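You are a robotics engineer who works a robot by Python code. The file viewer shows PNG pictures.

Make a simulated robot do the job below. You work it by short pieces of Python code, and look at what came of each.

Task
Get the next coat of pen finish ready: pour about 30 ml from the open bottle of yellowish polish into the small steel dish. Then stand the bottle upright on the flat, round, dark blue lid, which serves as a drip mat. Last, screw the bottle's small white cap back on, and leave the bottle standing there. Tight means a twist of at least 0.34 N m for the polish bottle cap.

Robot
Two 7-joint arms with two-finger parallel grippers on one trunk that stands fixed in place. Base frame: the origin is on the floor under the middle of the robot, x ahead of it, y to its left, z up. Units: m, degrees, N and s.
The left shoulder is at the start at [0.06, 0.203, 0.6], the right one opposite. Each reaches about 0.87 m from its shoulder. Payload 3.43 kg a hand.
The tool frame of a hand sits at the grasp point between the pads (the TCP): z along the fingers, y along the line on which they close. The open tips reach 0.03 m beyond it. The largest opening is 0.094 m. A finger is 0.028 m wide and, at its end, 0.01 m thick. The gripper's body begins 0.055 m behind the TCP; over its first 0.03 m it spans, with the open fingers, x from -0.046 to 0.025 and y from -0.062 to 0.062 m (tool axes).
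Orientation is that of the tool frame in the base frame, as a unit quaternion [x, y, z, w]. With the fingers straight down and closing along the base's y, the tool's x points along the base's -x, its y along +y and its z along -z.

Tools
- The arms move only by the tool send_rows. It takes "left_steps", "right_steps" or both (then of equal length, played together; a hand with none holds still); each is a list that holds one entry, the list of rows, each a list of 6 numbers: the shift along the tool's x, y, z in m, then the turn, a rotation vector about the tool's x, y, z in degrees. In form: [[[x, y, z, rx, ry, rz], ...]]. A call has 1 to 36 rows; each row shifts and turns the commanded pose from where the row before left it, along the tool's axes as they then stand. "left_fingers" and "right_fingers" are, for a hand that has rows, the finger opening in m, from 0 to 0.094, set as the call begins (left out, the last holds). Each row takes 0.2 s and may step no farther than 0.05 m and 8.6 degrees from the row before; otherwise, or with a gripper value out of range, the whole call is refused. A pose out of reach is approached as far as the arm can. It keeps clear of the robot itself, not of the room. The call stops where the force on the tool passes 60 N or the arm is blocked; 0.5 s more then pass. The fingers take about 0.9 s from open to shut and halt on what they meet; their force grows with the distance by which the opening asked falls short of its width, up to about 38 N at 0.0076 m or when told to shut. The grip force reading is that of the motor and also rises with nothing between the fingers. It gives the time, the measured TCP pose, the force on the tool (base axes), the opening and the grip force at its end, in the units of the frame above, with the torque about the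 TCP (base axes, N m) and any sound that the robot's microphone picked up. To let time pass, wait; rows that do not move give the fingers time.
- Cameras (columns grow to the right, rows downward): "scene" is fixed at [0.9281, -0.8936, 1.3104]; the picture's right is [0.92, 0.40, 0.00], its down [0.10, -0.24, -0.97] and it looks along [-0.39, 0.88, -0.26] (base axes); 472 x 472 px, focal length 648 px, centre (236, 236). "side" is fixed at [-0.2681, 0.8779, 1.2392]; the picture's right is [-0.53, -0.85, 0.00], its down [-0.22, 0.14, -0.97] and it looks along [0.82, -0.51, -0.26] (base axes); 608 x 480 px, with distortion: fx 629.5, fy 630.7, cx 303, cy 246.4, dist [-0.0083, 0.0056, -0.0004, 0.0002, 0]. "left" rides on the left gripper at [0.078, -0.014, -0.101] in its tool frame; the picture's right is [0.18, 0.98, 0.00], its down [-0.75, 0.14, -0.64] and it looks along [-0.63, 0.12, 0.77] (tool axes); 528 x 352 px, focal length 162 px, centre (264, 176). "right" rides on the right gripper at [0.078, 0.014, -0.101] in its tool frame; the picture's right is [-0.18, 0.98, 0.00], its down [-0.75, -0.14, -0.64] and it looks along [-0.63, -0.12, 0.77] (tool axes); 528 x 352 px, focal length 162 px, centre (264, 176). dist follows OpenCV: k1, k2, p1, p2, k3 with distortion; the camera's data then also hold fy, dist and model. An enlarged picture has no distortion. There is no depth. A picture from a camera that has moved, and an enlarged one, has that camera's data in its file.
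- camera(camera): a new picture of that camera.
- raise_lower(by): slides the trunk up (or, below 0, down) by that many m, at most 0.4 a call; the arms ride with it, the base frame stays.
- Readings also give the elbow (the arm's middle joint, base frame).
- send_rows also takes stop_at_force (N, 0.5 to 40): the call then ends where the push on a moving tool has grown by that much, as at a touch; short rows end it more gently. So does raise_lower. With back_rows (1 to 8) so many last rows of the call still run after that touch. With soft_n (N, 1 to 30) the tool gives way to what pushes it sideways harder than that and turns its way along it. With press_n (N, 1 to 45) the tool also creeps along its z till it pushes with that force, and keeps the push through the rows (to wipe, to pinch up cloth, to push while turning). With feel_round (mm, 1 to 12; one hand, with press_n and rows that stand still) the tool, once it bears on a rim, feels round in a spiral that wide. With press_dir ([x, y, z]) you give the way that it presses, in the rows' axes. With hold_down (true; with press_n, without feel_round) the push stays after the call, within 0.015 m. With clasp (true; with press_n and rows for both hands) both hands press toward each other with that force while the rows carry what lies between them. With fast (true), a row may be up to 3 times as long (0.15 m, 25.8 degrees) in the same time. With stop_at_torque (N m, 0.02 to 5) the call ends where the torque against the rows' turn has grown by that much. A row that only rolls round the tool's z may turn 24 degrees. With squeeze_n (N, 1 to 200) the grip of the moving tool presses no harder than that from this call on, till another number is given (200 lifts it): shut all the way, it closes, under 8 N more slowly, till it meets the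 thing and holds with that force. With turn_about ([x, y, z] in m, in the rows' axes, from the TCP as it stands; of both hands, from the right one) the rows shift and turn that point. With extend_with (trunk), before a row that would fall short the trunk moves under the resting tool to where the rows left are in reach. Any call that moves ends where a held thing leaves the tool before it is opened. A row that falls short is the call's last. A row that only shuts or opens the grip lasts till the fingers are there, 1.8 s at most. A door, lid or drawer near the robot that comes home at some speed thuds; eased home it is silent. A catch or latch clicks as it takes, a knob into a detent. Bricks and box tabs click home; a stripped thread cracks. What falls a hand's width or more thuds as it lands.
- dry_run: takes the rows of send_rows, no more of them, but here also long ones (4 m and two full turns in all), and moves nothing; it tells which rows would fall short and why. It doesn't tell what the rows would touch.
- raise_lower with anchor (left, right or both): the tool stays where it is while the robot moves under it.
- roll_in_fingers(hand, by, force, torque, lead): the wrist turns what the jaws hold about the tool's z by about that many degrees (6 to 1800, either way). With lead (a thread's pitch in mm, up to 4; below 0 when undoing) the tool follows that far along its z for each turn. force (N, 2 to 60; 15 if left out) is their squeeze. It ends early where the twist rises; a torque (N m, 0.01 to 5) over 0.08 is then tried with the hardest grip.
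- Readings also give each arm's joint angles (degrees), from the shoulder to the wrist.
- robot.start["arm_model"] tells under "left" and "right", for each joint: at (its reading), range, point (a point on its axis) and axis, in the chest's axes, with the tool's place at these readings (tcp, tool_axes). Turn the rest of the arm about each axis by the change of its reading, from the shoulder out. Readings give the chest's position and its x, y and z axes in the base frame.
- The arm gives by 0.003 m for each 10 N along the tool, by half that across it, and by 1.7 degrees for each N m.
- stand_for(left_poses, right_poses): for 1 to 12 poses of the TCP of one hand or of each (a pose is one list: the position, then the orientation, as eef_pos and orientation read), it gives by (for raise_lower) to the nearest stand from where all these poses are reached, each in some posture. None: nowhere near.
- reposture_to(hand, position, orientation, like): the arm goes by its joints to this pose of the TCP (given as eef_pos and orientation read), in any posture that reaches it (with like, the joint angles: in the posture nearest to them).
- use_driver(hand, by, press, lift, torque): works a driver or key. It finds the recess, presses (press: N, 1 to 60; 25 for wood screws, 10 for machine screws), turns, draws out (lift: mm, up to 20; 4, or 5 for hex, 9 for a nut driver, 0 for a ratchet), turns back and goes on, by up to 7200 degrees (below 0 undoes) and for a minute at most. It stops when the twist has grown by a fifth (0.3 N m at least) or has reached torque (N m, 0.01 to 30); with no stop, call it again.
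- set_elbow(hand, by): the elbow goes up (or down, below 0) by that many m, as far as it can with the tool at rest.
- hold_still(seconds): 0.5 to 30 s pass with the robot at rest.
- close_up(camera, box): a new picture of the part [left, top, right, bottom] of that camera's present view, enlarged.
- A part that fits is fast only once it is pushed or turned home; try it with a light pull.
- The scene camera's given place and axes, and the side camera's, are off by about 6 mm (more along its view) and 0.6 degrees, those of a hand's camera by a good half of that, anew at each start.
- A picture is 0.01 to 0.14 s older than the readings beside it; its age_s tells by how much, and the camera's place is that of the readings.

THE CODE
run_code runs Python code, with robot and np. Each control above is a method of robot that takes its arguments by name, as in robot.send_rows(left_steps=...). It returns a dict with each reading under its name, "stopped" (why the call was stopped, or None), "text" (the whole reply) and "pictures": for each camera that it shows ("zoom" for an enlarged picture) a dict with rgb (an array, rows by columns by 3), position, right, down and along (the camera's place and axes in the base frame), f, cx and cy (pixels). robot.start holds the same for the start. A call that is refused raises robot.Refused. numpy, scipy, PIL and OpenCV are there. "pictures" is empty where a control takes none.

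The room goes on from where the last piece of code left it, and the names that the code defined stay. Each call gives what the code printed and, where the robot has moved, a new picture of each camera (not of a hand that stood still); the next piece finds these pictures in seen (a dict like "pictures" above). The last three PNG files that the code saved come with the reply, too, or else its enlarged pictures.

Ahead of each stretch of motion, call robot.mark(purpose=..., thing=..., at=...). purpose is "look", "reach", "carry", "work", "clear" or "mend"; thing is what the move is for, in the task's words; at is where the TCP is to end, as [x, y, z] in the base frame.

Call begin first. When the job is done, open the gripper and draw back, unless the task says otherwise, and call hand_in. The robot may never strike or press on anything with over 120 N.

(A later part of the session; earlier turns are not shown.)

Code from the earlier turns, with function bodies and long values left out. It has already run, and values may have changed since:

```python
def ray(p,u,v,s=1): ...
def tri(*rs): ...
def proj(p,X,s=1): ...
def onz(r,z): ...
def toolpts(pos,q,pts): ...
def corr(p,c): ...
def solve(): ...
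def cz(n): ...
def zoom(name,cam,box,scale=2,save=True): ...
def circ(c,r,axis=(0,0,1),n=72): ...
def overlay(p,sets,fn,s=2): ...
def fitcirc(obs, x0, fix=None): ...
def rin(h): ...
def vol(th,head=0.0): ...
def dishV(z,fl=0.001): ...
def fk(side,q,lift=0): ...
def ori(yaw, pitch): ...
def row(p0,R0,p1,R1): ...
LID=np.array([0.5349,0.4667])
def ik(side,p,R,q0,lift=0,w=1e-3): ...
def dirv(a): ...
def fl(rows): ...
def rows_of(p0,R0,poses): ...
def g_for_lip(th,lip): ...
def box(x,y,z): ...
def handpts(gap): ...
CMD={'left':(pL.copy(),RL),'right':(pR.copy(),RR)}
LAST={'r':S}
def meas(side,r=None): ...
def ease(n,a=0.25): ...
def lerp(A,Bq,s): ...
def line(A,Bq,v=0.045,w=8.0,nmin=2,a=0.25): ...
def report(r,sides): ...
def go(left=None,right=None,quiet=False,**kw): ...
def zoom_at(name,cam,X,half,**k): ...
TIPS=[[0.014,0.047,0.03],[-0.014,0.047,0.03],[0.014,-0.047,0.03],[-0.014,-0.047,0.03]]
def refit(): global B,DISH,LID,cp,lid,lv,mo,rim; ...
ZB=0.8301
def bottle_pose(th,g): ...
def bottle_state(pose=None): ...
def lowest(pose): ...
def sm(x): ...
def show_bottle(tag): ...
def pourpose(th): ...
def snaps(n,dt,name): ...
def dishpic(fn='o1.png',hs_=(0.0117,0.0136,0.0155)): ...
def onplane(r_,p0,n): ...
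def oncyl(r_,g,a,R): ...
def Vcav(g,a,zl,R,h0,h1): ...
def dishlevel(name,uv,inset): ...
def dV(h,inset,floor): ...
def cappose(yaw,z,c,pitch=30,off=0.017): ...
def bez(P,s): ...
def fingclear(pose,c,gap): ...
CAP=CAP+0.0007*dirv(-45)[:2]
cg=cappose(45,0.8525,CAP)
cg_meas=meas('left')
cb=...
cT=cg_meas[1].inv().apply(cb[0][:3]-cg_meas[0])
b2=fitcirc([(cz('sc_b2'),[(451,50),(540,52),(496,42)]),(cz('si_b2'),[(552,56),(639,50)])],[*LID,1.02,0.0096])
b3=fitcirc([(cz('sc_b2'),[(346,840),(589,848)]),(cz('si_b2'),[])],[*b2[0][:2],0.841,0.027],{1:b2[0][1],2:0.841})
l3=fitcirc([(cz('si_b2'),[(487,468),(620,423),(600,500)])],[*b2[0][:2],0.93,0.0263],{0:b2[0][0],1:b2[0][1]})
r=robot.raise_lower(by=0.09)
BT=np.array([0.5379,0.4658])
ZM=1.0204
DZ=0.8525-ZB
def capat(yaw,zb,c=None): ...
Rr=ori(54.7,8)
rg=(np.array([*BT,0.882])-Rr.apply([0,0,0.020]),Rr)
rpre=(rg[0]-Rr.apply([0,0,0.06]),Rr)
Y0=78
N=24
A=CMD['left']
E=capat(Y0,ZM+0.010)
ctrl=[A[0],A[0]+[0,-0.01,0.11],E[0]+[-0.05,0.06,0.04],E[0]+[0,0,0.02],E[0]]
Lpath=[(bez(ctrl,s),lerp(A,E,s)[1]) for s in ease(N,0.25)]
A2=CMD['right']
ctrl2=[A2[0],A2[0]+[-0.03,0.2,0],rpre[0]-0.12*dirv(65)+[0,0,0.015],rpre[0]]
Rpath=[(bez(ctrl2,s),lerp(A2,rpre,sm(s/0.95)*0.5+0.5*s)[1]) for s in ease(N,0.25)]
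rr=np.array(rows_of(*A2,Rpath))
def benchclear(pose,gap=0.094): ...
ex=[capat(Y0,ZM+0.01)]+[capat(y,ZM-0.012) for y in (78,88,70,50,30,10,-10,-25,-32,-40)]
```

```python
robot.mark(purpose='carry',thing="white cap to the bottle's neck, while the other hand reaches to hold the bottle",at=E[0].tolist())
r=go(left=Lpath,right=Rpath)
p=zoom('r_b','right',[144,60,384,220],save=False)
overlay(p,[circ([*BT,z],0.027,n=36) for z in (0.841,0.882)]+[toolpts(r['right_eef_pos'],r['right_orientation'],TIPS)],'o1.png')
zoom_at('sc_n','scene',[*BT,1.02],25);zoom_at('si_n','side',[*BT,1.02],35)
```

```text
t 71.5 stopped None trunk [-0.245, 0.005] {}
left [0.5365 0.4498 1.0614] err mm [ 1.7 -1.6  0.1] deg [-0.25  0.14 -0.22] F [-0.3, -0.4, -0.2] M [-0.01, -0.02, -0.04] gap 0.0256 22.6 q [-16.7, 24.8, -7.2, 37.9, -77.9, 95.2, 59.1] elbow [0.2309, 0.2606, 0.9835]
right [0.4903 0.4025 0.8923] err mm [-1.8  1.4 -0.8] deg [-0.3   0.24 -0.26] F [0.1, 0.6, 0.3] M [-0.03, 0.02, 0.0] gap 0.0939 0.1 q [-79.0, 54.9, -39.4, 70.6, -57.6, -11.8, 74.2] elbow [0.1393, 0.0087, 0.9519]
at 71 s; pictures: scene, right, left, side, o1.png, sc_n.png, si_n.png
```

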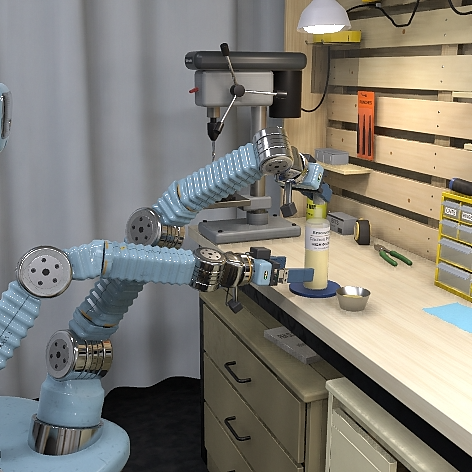

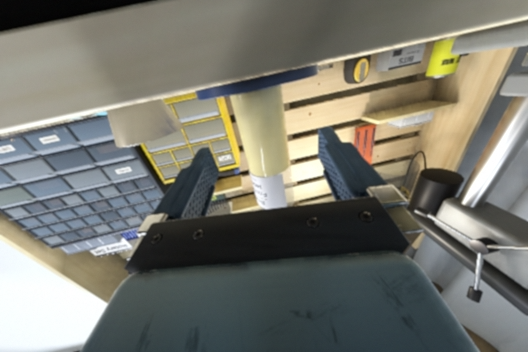

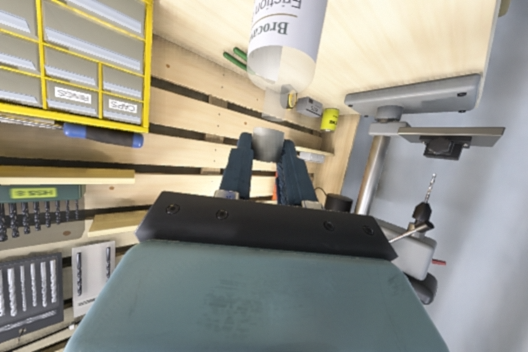

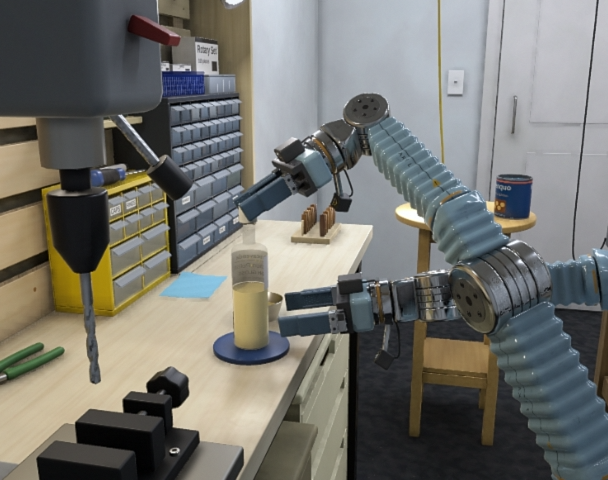

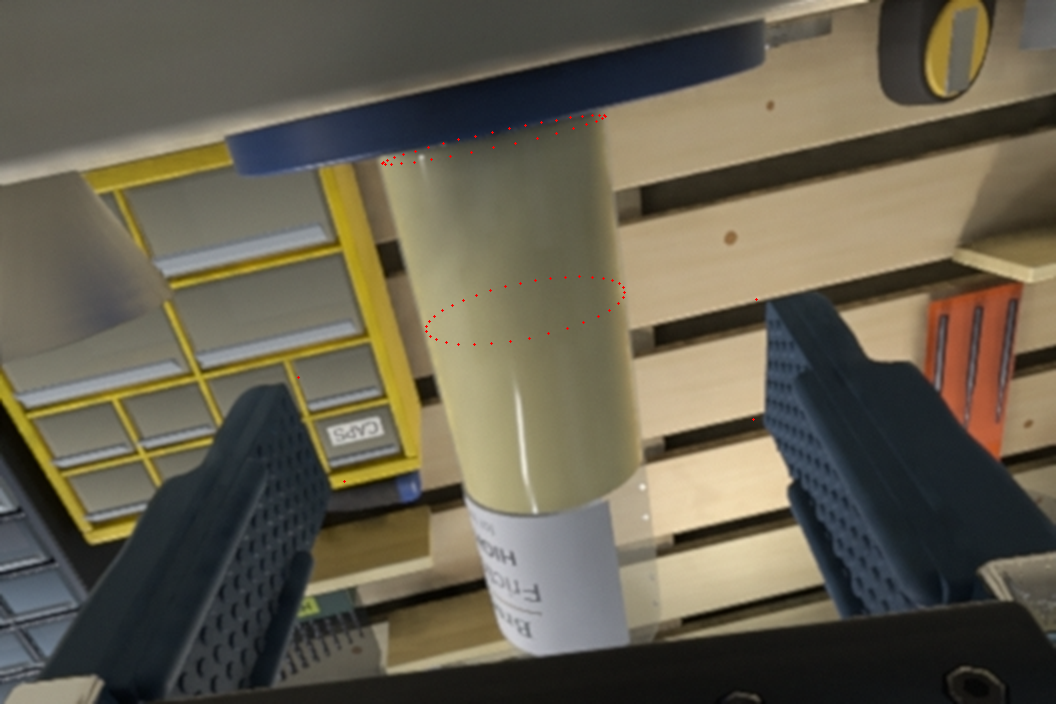

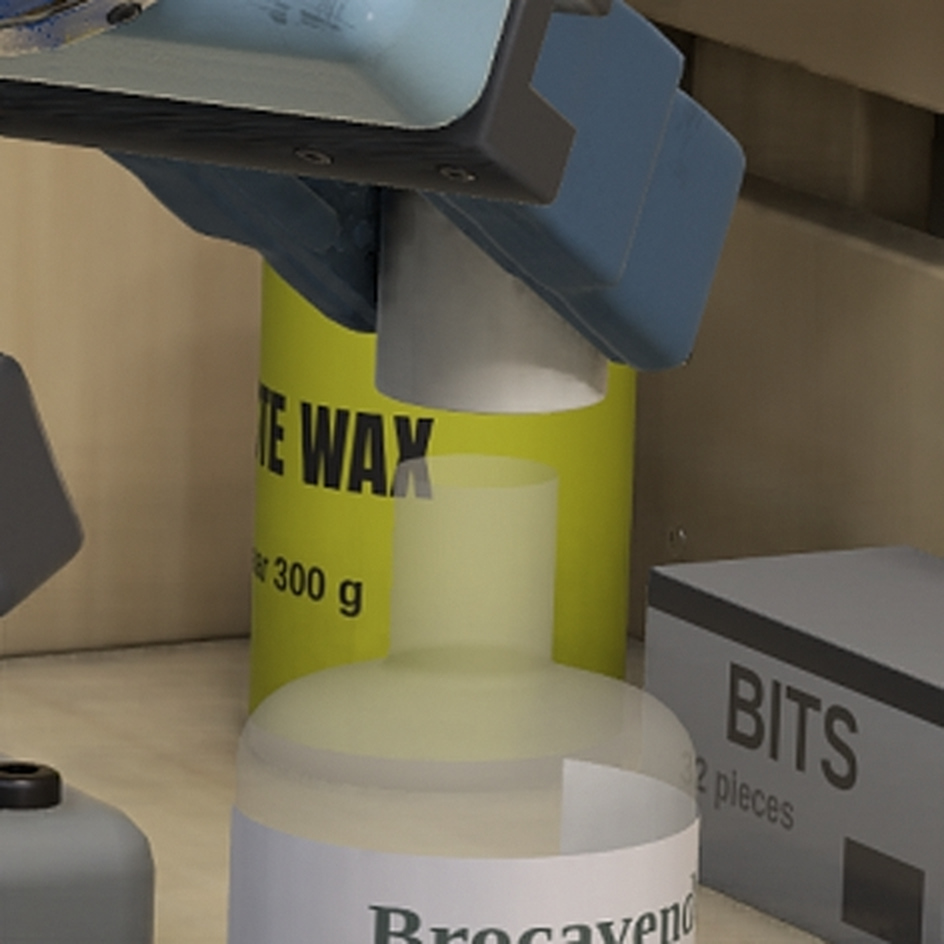

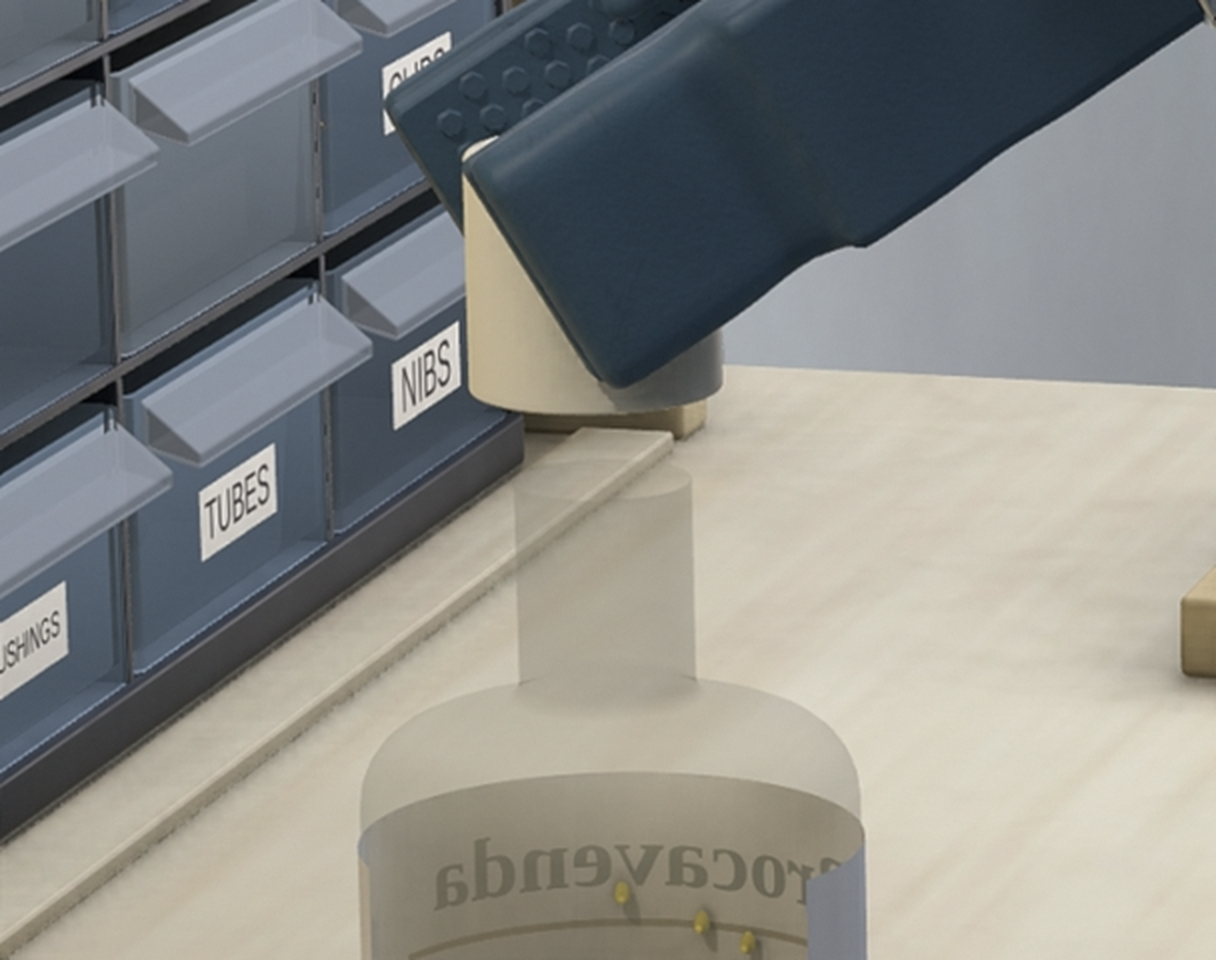

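```python
rg=(rg[0]+0.0013*dirv(54.7-90),Rr)
robot.mark(purpose='reach',thing='bottle of polish, to hold it',at=rg[0].tolist())
r=go(right=line(CMD['right'],rg,v=0.016))
r=go(right=[rg]*2,right_fingers=0.0,squeeze_n=36)
report(r,['left'])
zoom_at('sc_n','scene',[*BT,1.02],25);zoom_at('si_n','side',[*BT,1.02],35)
zoom_at('si_h','side',[*(BT-0.04*dirv(54)[:2]),0.88],70)
```

```text
t 73.9 stopped None trunk [-0.245, 0.005] {}
right [0.5248 0.4494 0.8835] err mm [-2.7  0.5 -1.3] deg [-0.21  0.12  0.1 ] F [0.7, 1.1, 1.1] M [0.0, -0.02, 0.01] gap 0.0939 0.1 q [-70.7, 66.1, -35.5, 48.7, -101.4, -9.9, 119.6] elbow [0.1871, 0.0398, 0.9008]
t 75.3 stopped None trunk [-0.245, 0.005] {}
right [0.5268 0.4495 0.8817] err mm [-0.7  0.6 -3.1] deg [-0.36  0.39 -0.12] F [-0.2, 0.8, 0.1] M [-0.01, 0.02, -0.02] gap 0.0527 37.6 q [-71.0, 66.5, -36.8, 48.4, -102.0, -10.6, 121.5] elbow [0.1891, 0.0413, 0.8986]
t 75.3 stopped None trunk [-0.245, 0.005] {}
left [0.5366 0.4499 1.0614] err mm [ 1.8 -1.5  0.1] deg [-0.25  0.14 -0.22] F [0.1, -0.8, 0.0] M [0.0, 0.01, -0.02] gap 0.0256 22.7 q [-16.7, 24.5, -7.2, 38.4, -78.0, 95.2, 59.4] elbow [0.227, 0.259, 0.9856]
at 75 s; pictures: scene, right, side, sc_n.png, si_n.png, si_h.png
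```

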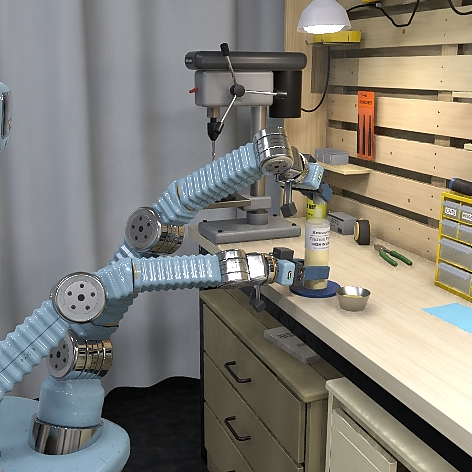

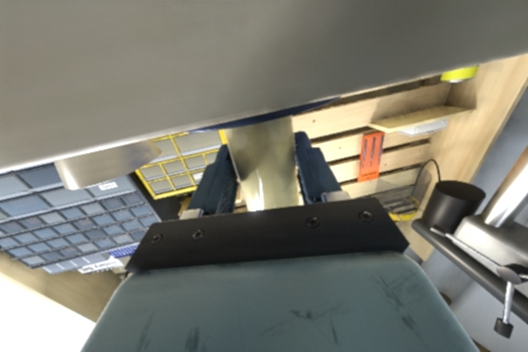

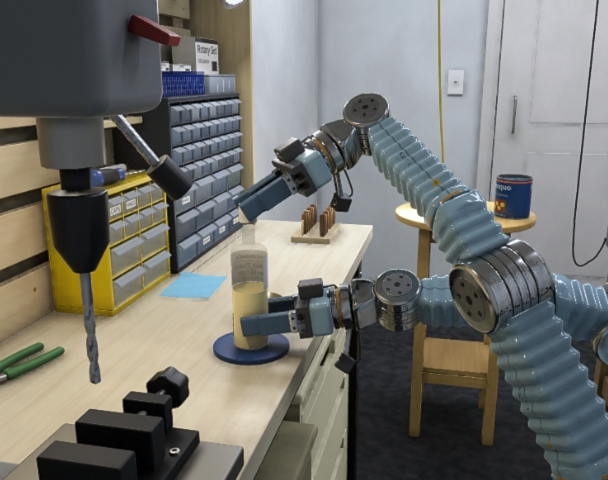

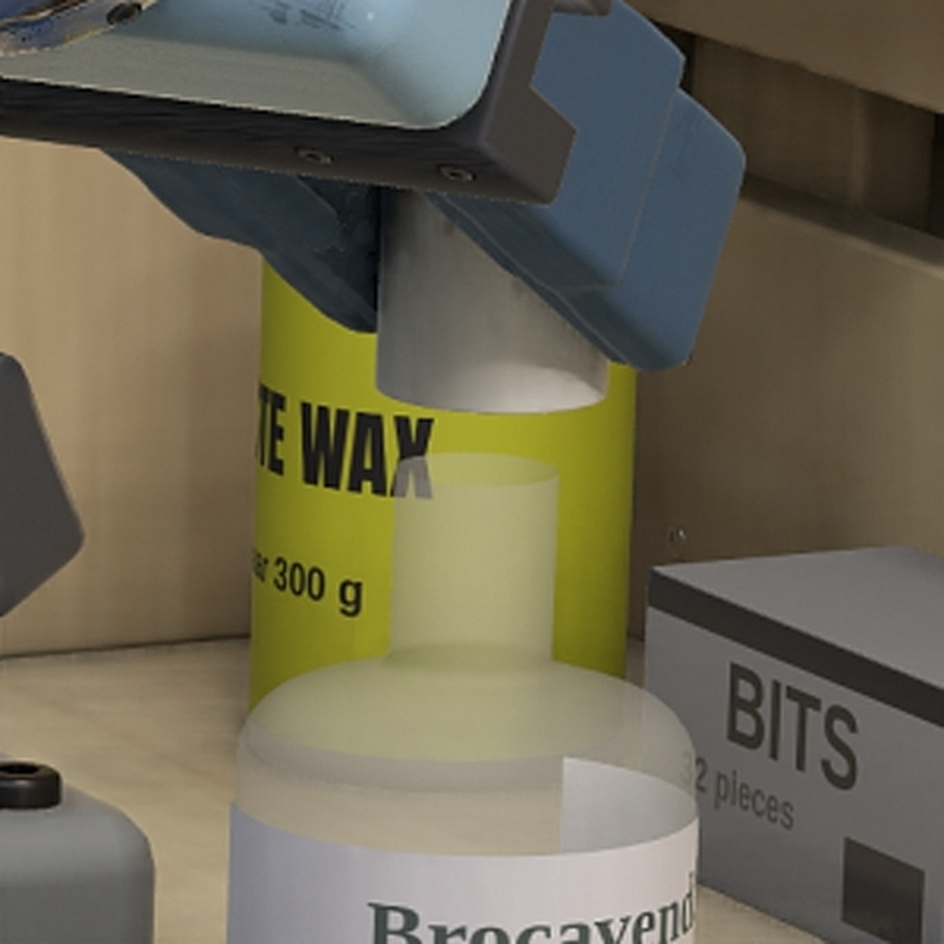

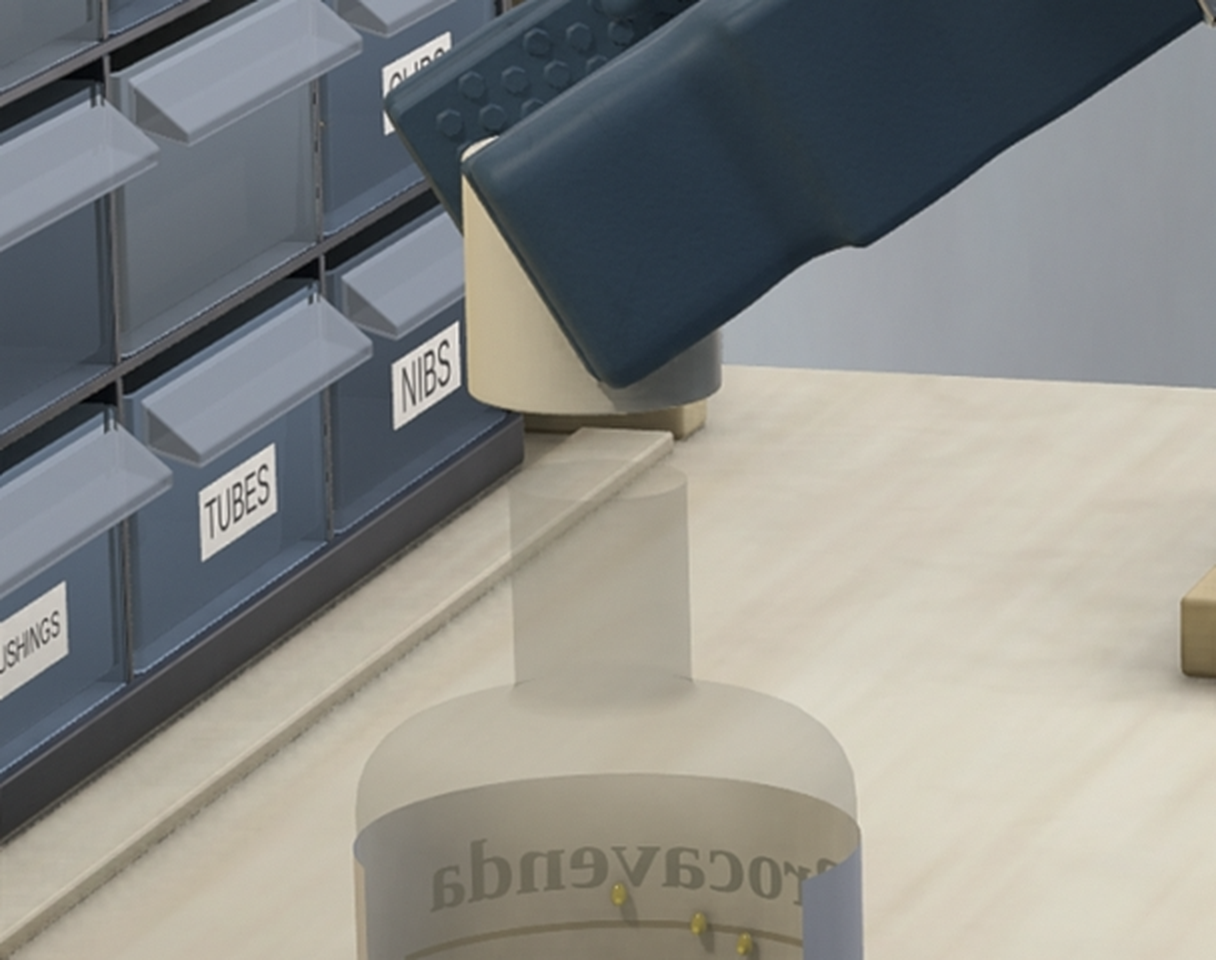

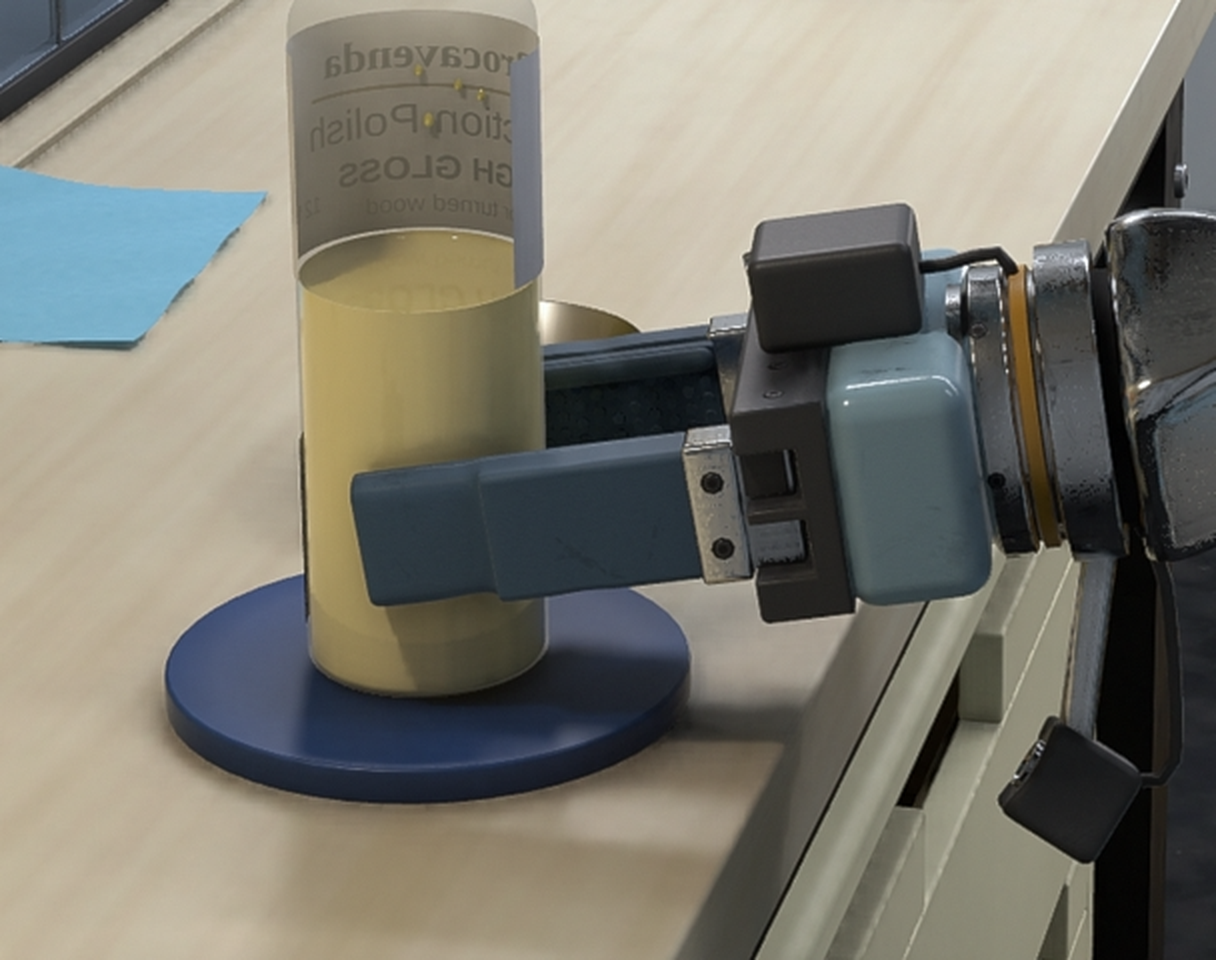

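```python
cc=fitcirc([(cz('sc_n'),[(376,386),(607,392),(490,413)]),(cz('si_n'),[(469,386),(722,382),(596,415)])],[*BT,1.03,0.0136]);print('cap',cc)
nn=fitcirc([(cz('sc_n'),[(397,468),(558,472),(478,452)]),(cz('si_n'),[(510,482),(687,479),(600,502)])],[*BT,1.02,0.0096]);print('neck',nn)
NECK=nn[0][:2]; BTc=BT+nn[0][:2]-cc[0][:2]; print(BTc)
robot.mark(purpose='carry',thing="white cap onto the bottle's neck",at=capat(Y0,ZM-0.015,BTc)[0].tolist())
path=[capat(Y0,ZM+0.007,(BT+BTc)/2),capat(Y0,ZM+0.004,BTc)]+[capat(Y0,ZM+0.004-0.0015*i,BTc) for i in range(1,19)]
r=go(left=path,stop_at_force=4)
report(r,['right']);print('cap rim below mouth',ZM-(r['left_eef_pos'][2]-0.0085-DZ))
zoom_at('sc_n','scene',[*BT,1.02],25);zoom_at('si_n','side',[*BT,1.02],35)
zoom('l_c2','left',[204,90,324,170])
```

```text
cap (array([0.5393, 0.466 , 1.0304, 0.0135]), array([ 0.4,  1.2, -1.9, -1.1, -0.3,  0.8]))
neck (array([0.5377, 0.4668, 1.0206, 0.0094]), array([ 0.1,  0.1,  0.1, -0.1, -0.1, -0.1]))
[0.5363 0.4666]
t 77.1 stopped stopped in row 7 (left hand): the force on the tool changed by as much as was asked; the commanded pose now lies on the row's line, as far along as the tool got trunk [-0.246, 0.004] {}
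left [0.5347 0.4504 1.0516] err mm [0. 0. 0.] deg [0. 0. 0.] F [-0.5, 0.7, 2.5] M [0.02, -0.04, 0.03] gap 0.0256 22.2 q [-16.8, 21.8, -7.3, 44.8, -78.0, 94.2, 63.0] elbow [0.2171, 0.2687, 0.9935]
t 77.1 stopped stopped in row 7 (left hand): the force on the tool changed by as much as was asked; the commanded pose now lies on the row's line, as far along as the tool got trunk [-0.246, 0.004] {}
right [0.5268 0.4494 0.8817] err mm [-0.7  0.5 -3.1] deg [-0.32  0.5  -0.02] F [0.3, -0.6, -0.3] M [0.01, 0.03, 0.0] gap 0.0527 37.6 q [-70.9, 66.5, -36.7, 48.4, -101.9, -10.5, 121.4] elbow [0.188, 0.0437, 0.8956]
cap rim below mouth -0.000300000000000189
at 77 s; pictures: scene, left, side, sc_n.png, si_n.png, l_c2.png
```

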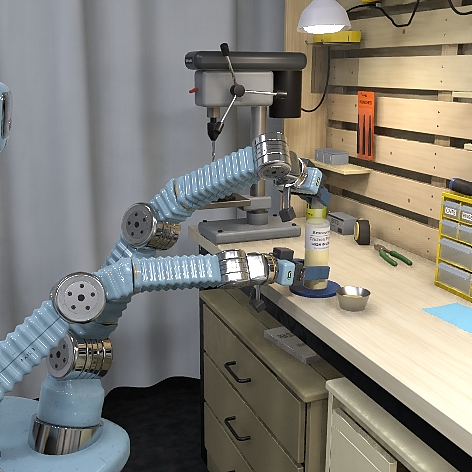

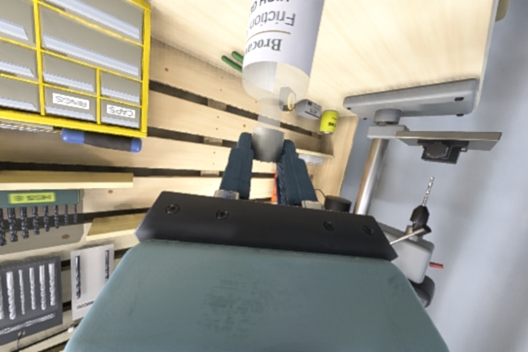

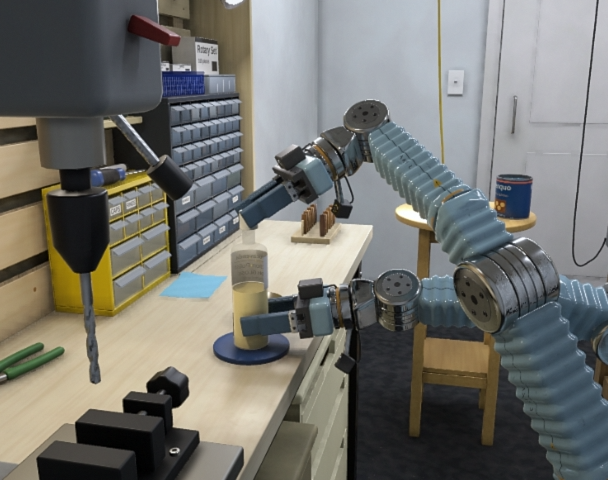

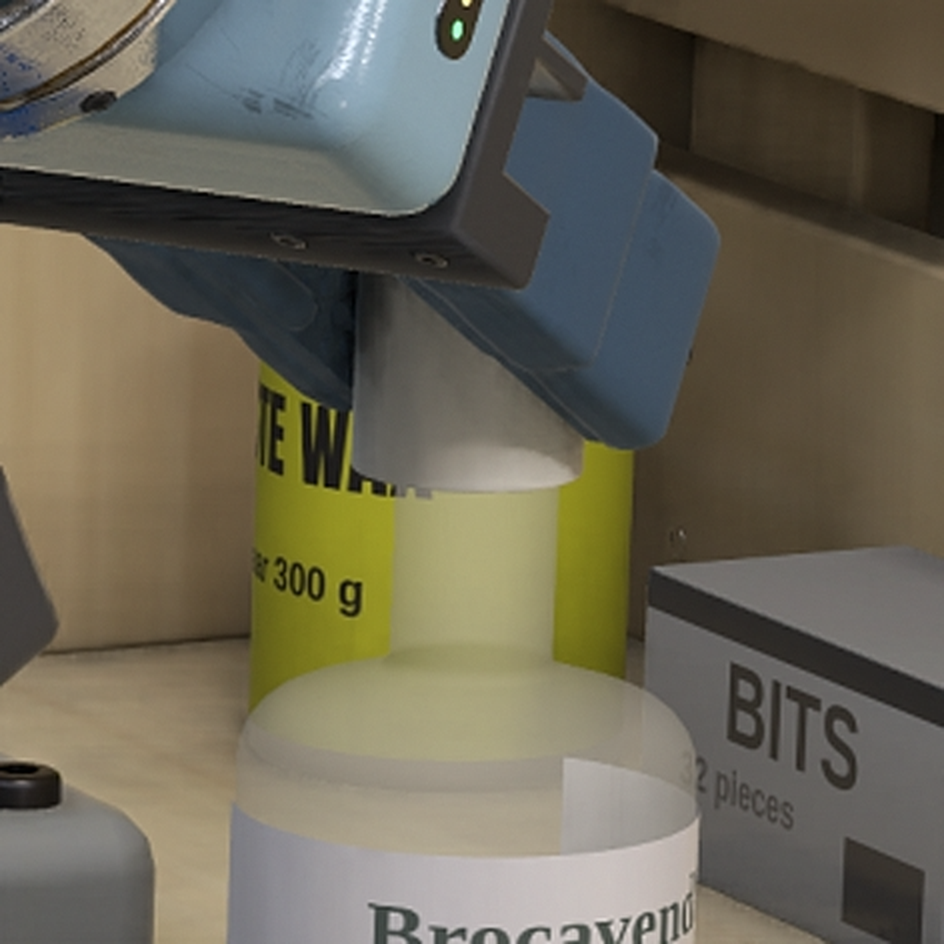

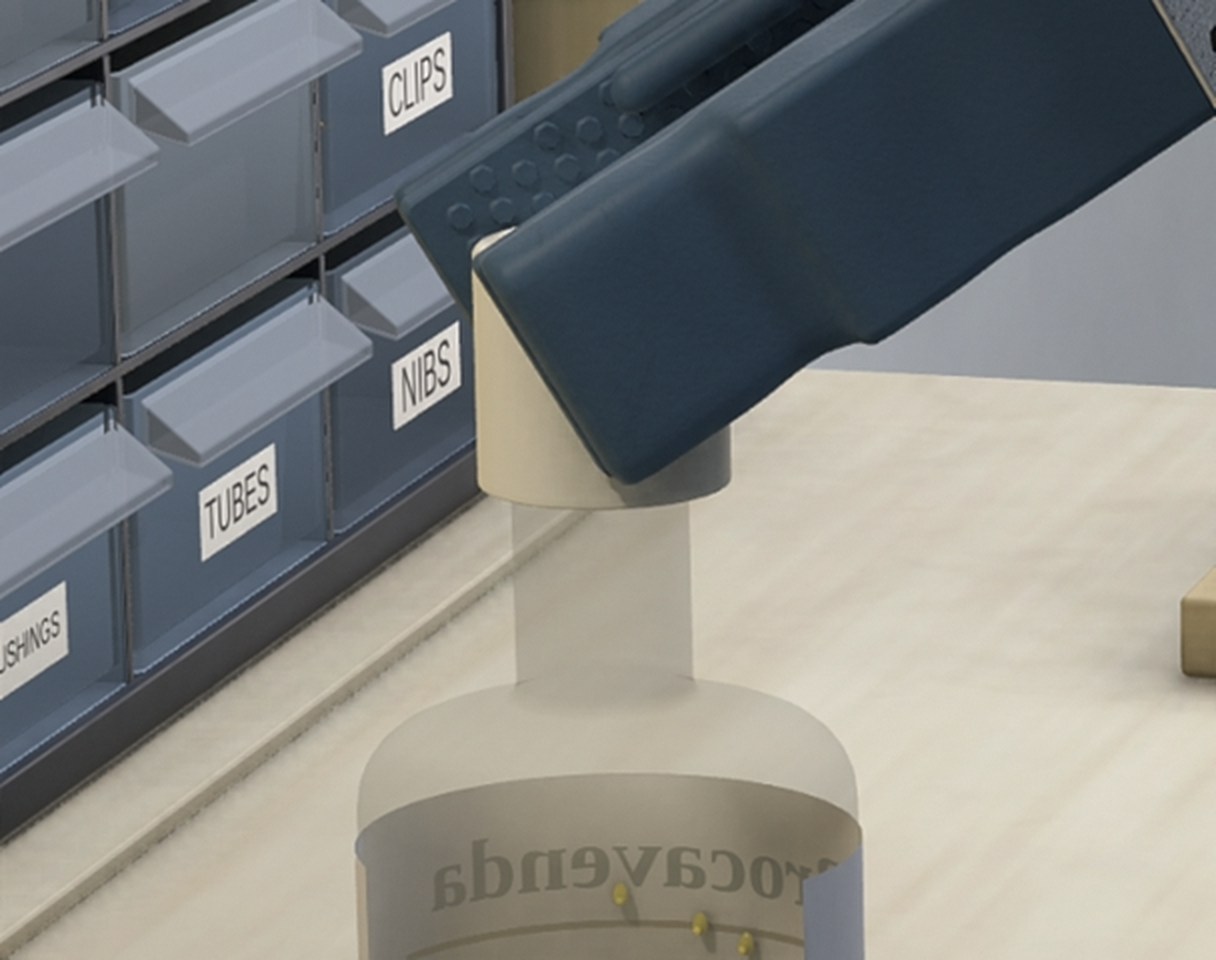

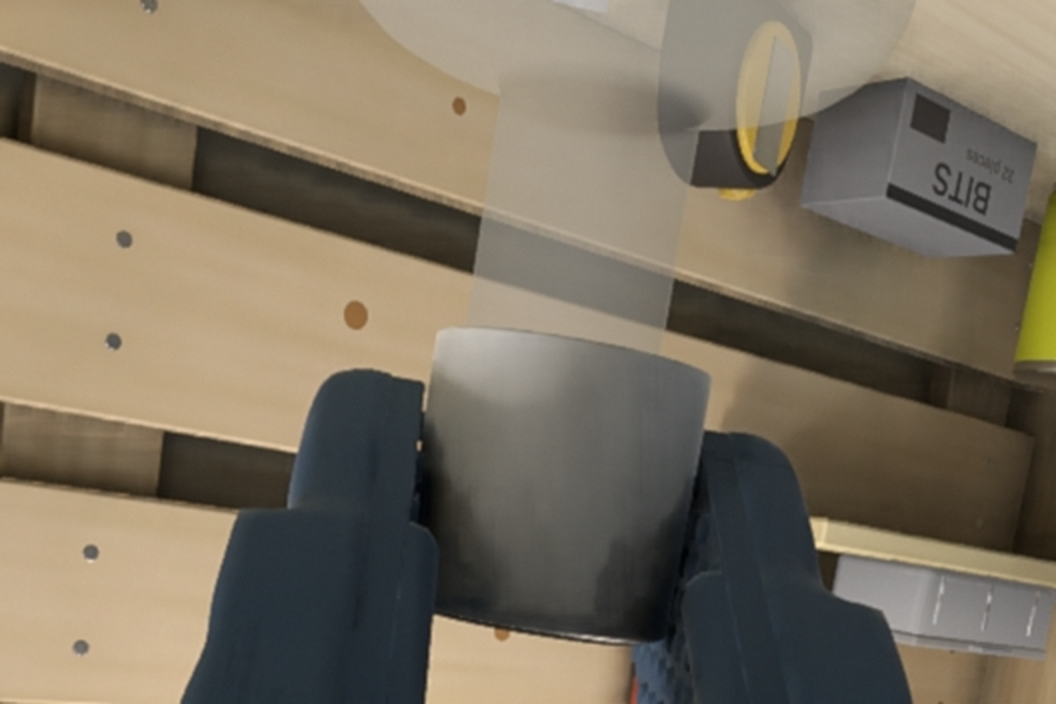

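```python
cc=fitcirc([(cz('sc_n'),[(352,466),(582,472),(466,492)]),(cz('si_n'),[(478,480),(732,477),(605,509)])],[*BT,1.02,0.0136]);print('cap',cc)
nn=fitcirc([(cz('sc_n'),[(397,468),(558,472),(478,452)]),(cz('si_n'),[(511,482),(688,479),(600,502)])],[*BT,1.02,0.0096]);print('neck',nn)
CMD['left']=capat(Y0,ZM+0.0003,BTc)
BTc=BTc+nn[0][:2]-cc[0][:2];print(BTc)
robot.mark(purpose='mend',thing="white cap onto the bottle's neck",at=capat(Y0,ZM-0.015,BTc)[0].tolist())
path=[capat(Y0,ZM+0.0012,BTc)]*2+[capat(Y0,ZM+0.0012-0.0015*i,BTc) for i in range(1,18)]
r=go(left=path,stop_at_force=4)
report(r,['right']);print('cap rim below mouth',ZM-(r['left_eef_pos'][2]-0.0085-DZ))
zoom_at('sc_n','scene',[*BT,1.02],25);zoom_at('si_n','side',[*BT,1.02],35)
zoom('l_c2','left',[204,90,324,170])
```

```text
cap (array([0.5366, 0.4666, 1.0208, 0.0136]), array([-0.3,  1. , -2.5, -0.8,  0.3,  1.6]))
neck (array([0.5377, 0.4667, 1.0206, 0.0094]), array([ 0.3,  0.1, -0.1, -0. , -0.2, -0.3]))
[0.5374 0.4667]
t 81.2 stopped stopped in row 18 (left hand): the force on the tool changed by as much as was asked; the commanded pose now lies on the row's line, as far along as the tool got trunk [-0.246, 0.004] {}
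left [0.5353 0.4536 1.0318] err mm [0. 0. 0.] deg [0. 0. 0.] F [2.1, 1.8, 2.9] M [0.07, -0.11, -0.08] gap 0.0256 22.5 q [-16.4, 19.2, -7.4, 52.4, -77.7, 92.3, 67.9] elbow [0.204, 0.2764, 0.9946]
t 81.2 stopped stopped in row 18 (left hand): the force on the tool changed by as much as was asked; the commanded pose now lies on the row's line, as far along as the tool got trunk [-0.246, 0.004] {}
right [0.5257 0.45   0.8829] err mm [-1.8  1.1 -1.9] deg [-0.22  0.28 -0.2 ] F [-0.7, -1.4, 0.6] M [0.13, -0.06, 0.04] gap 0.0527 37.7 q [-70.8, 66.6, -36.5, 48.2, -101.8, -10.4, 121.0] elbow [0.1862, 0.0426, 0.8971]
cap rim below mouth 0.01949999999999985
at 81 s; pictures: scene, left, side, sc_n.png, si_n.png, l_c2.png
```

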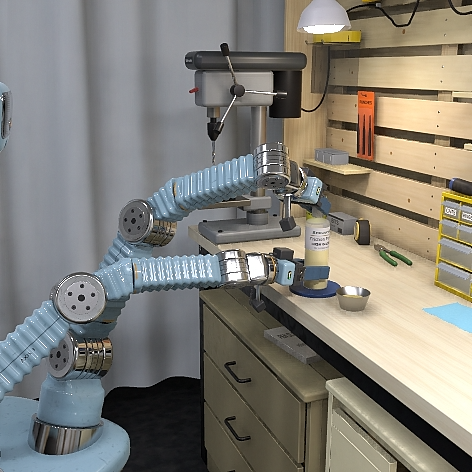

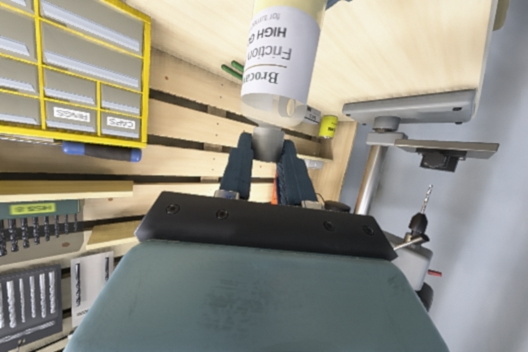

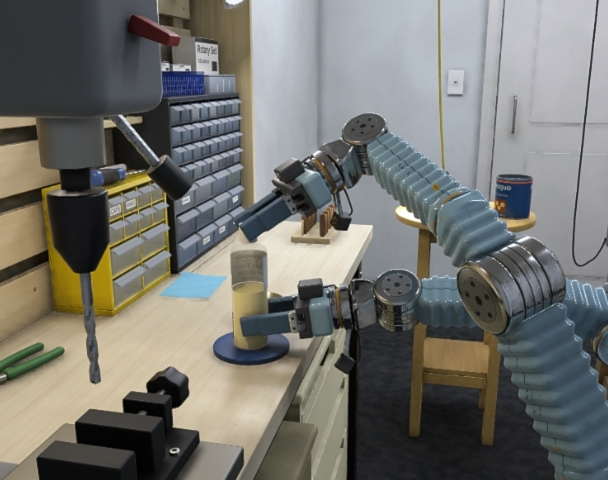

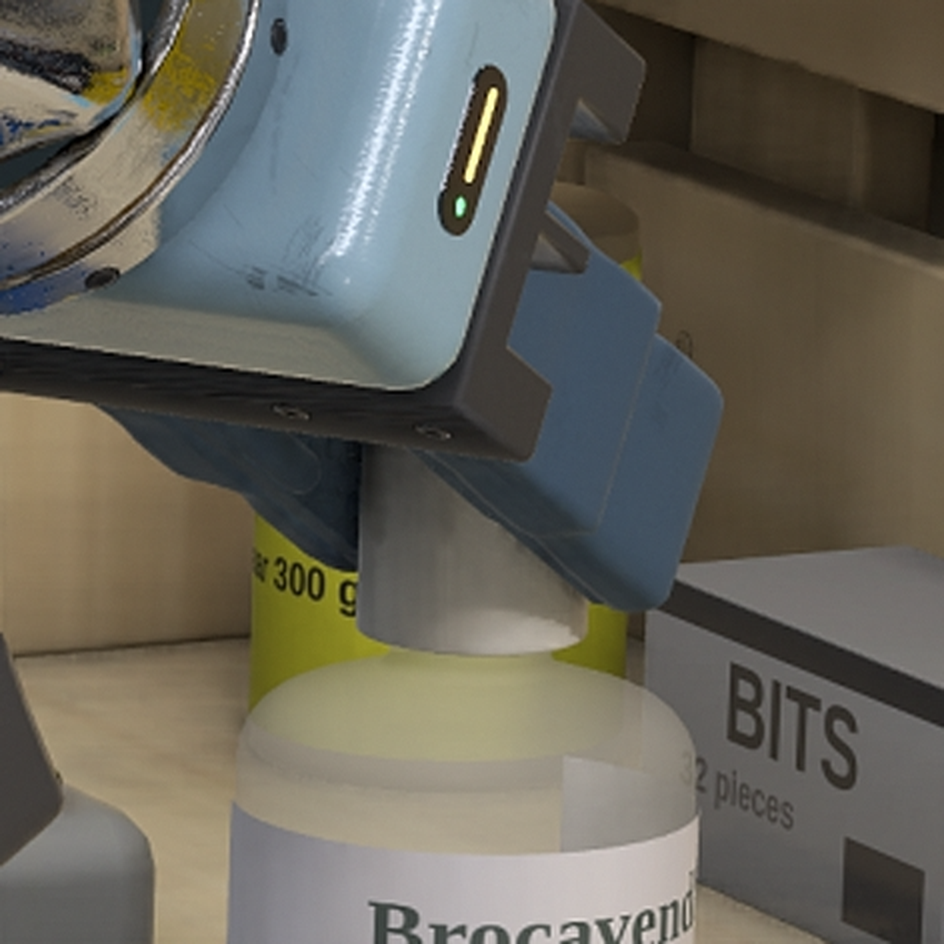

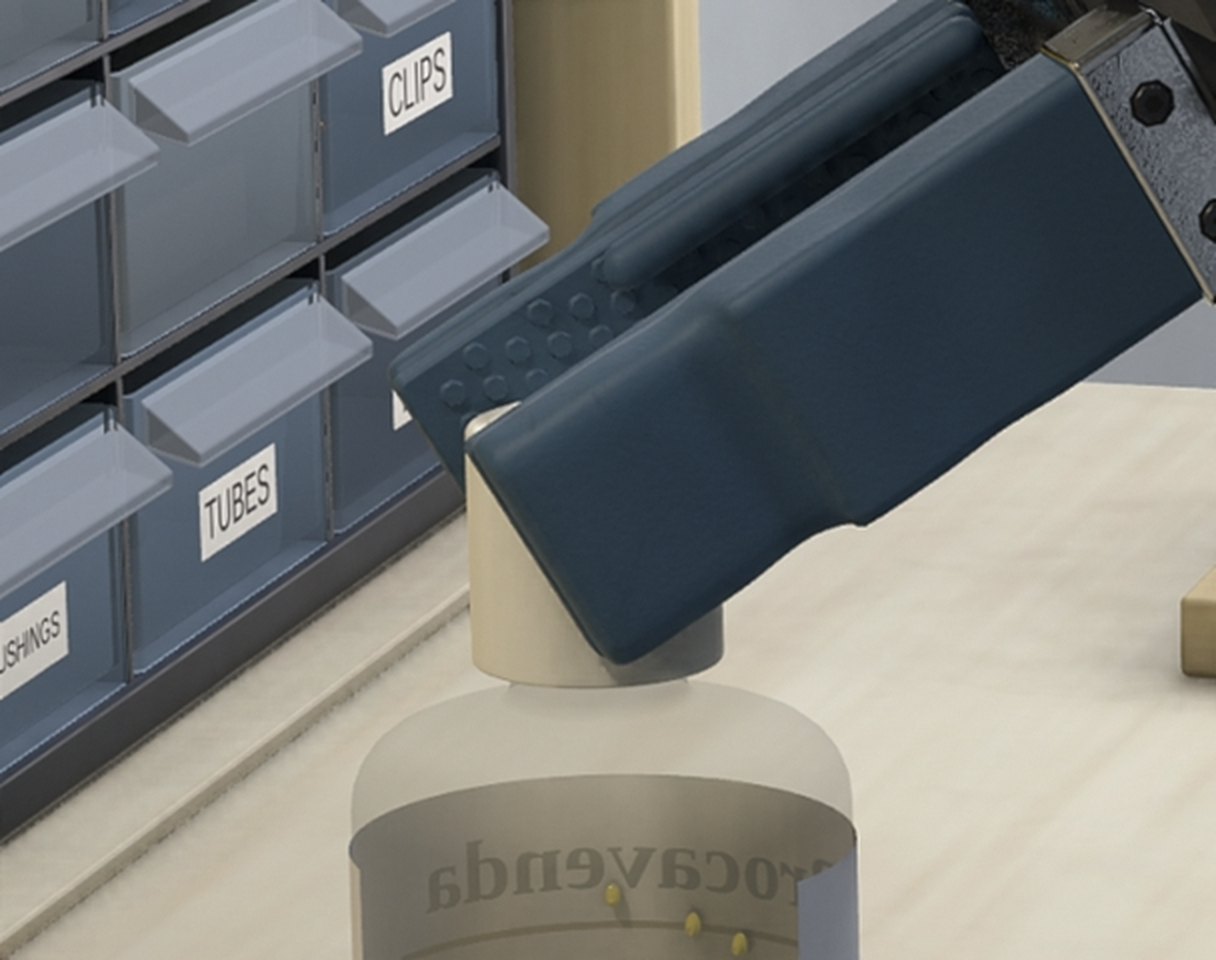

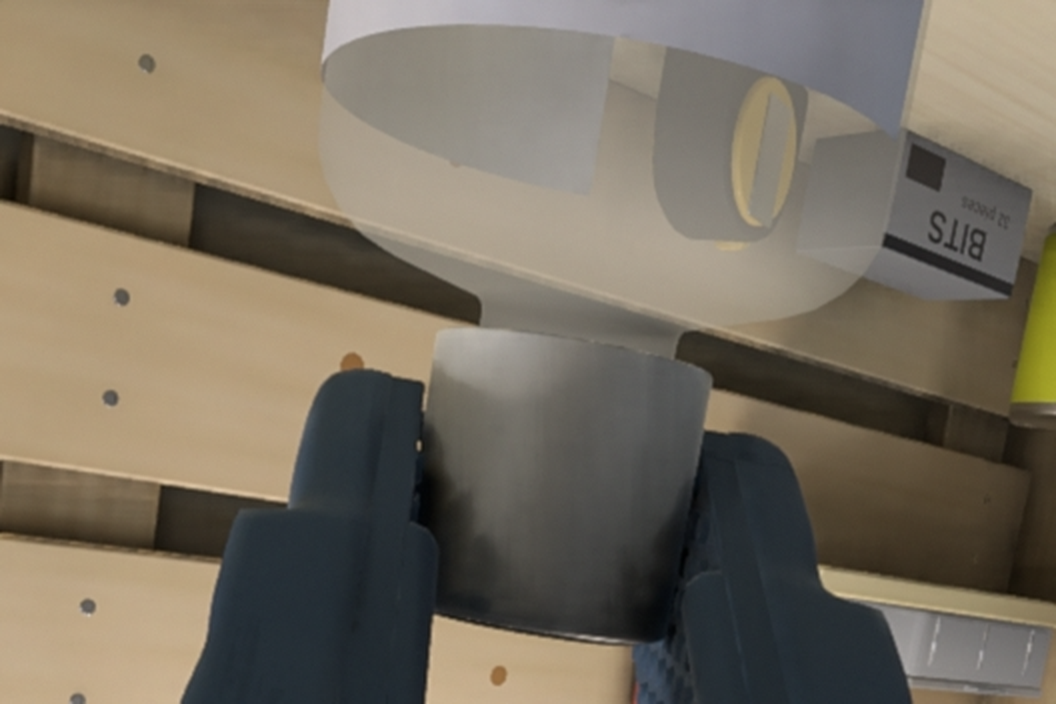

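```python
zb=ZM-0.0195; CMD['left']=capat(Y0,zb,BTc)
Y1=-22
def arc(y0,y1,zb0,zb1=None,w=8.0,a=0.15):
    n=max(2,int(np.ceil(abs(y1-y0)/w/(1-a)))); zb1=zb0 if zb1 is None else zb1
    return [capat(y0+(y1-y0)*s,zb0+(zb1-zb0)*s,BTc) for s in ease(n,a)]
def capstate(r):
    p,R=meas('left',r); z=R.apply([0,0,1]); ax=p+R.apply([0,0,0.017])
    Mz=r['left_moment'][2]+np.cross(p-ax,r['left_wrist_force'])[2]
    pr=np.array(r['right_eef_pos']); Mr=r['right_moment'][2]+np.cross(pr-np.array([*BT,pr[2]]),r['right_wrist_force'])[2]
    print('yaw',np.degrees(np.arctan2(z[1],z[0])).round(1),'axis',ax[:2],'depth',(ZM-(ax[2]-DZ)).round(4),'twist L',round(Mz,3),'twist R',round(Mr,3),'FR',r['right_wrist_force'],[l for l in r['text'].split('\n') if not l.startswith(('left_','right_','time','chest','trunk'))])
    return np.degrees(np.arctan2(z[1],z[0])),ax[2]-DZ
def cappics():
    zoom_at('sc_n','scene',[*BT,1.005],25);zoom_at('si_n','side',[*BT,1.005],35);zoom('l_c2','left',[204,90,324,170])
DOWN=[0.866,0.0,0.5]
print(robot.dry_run(left_steps=fl(rows_of(*CMD['left'],arc(Y0,Y1,zb))))['text'])
robot.mark(purpose='work',thing='screw the white cap onto the bottle',at=capat(Y1,zb,BTc)[0].tolist())
r=go(left=arc(Y0,Y1,zb,w=7),left_fingers=0.0,squeeze_n=36,press_n=5,press_dir=DOWN,stop_at_torque=0.35)
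yaw,zb_m=capstate(r);cappics()
```

```text
every row is in reach
t 85.0 stopped None trunk [-0.246, 0.004] {}
left [0.5242 0.4727 1.0323] err mm [0.4 0.5 0.5] deg [-0.45  0.22  0.02] F [-1.9, -2.8, 4.1] M [-0.13, 0.02, -0.06] gap 0.0258 37.2 q [4.5, 8.2, -30.7, 50.6, 38.7, 78.0, -58.2] elbow [0.1398, 0.3397, 0.997]
yaw -22.3 axis [0.5378 0.4671] depth 0.019 twist L -0.011 twist R -0.007 FR [2.0, 2.5, -0.2] ["left joints allow a turn about the tool's z of: [110.0, -230.0]"]
at 85 s; pictures: scene, left, side, sc_n.png, si_n.png, l_c2.png
```

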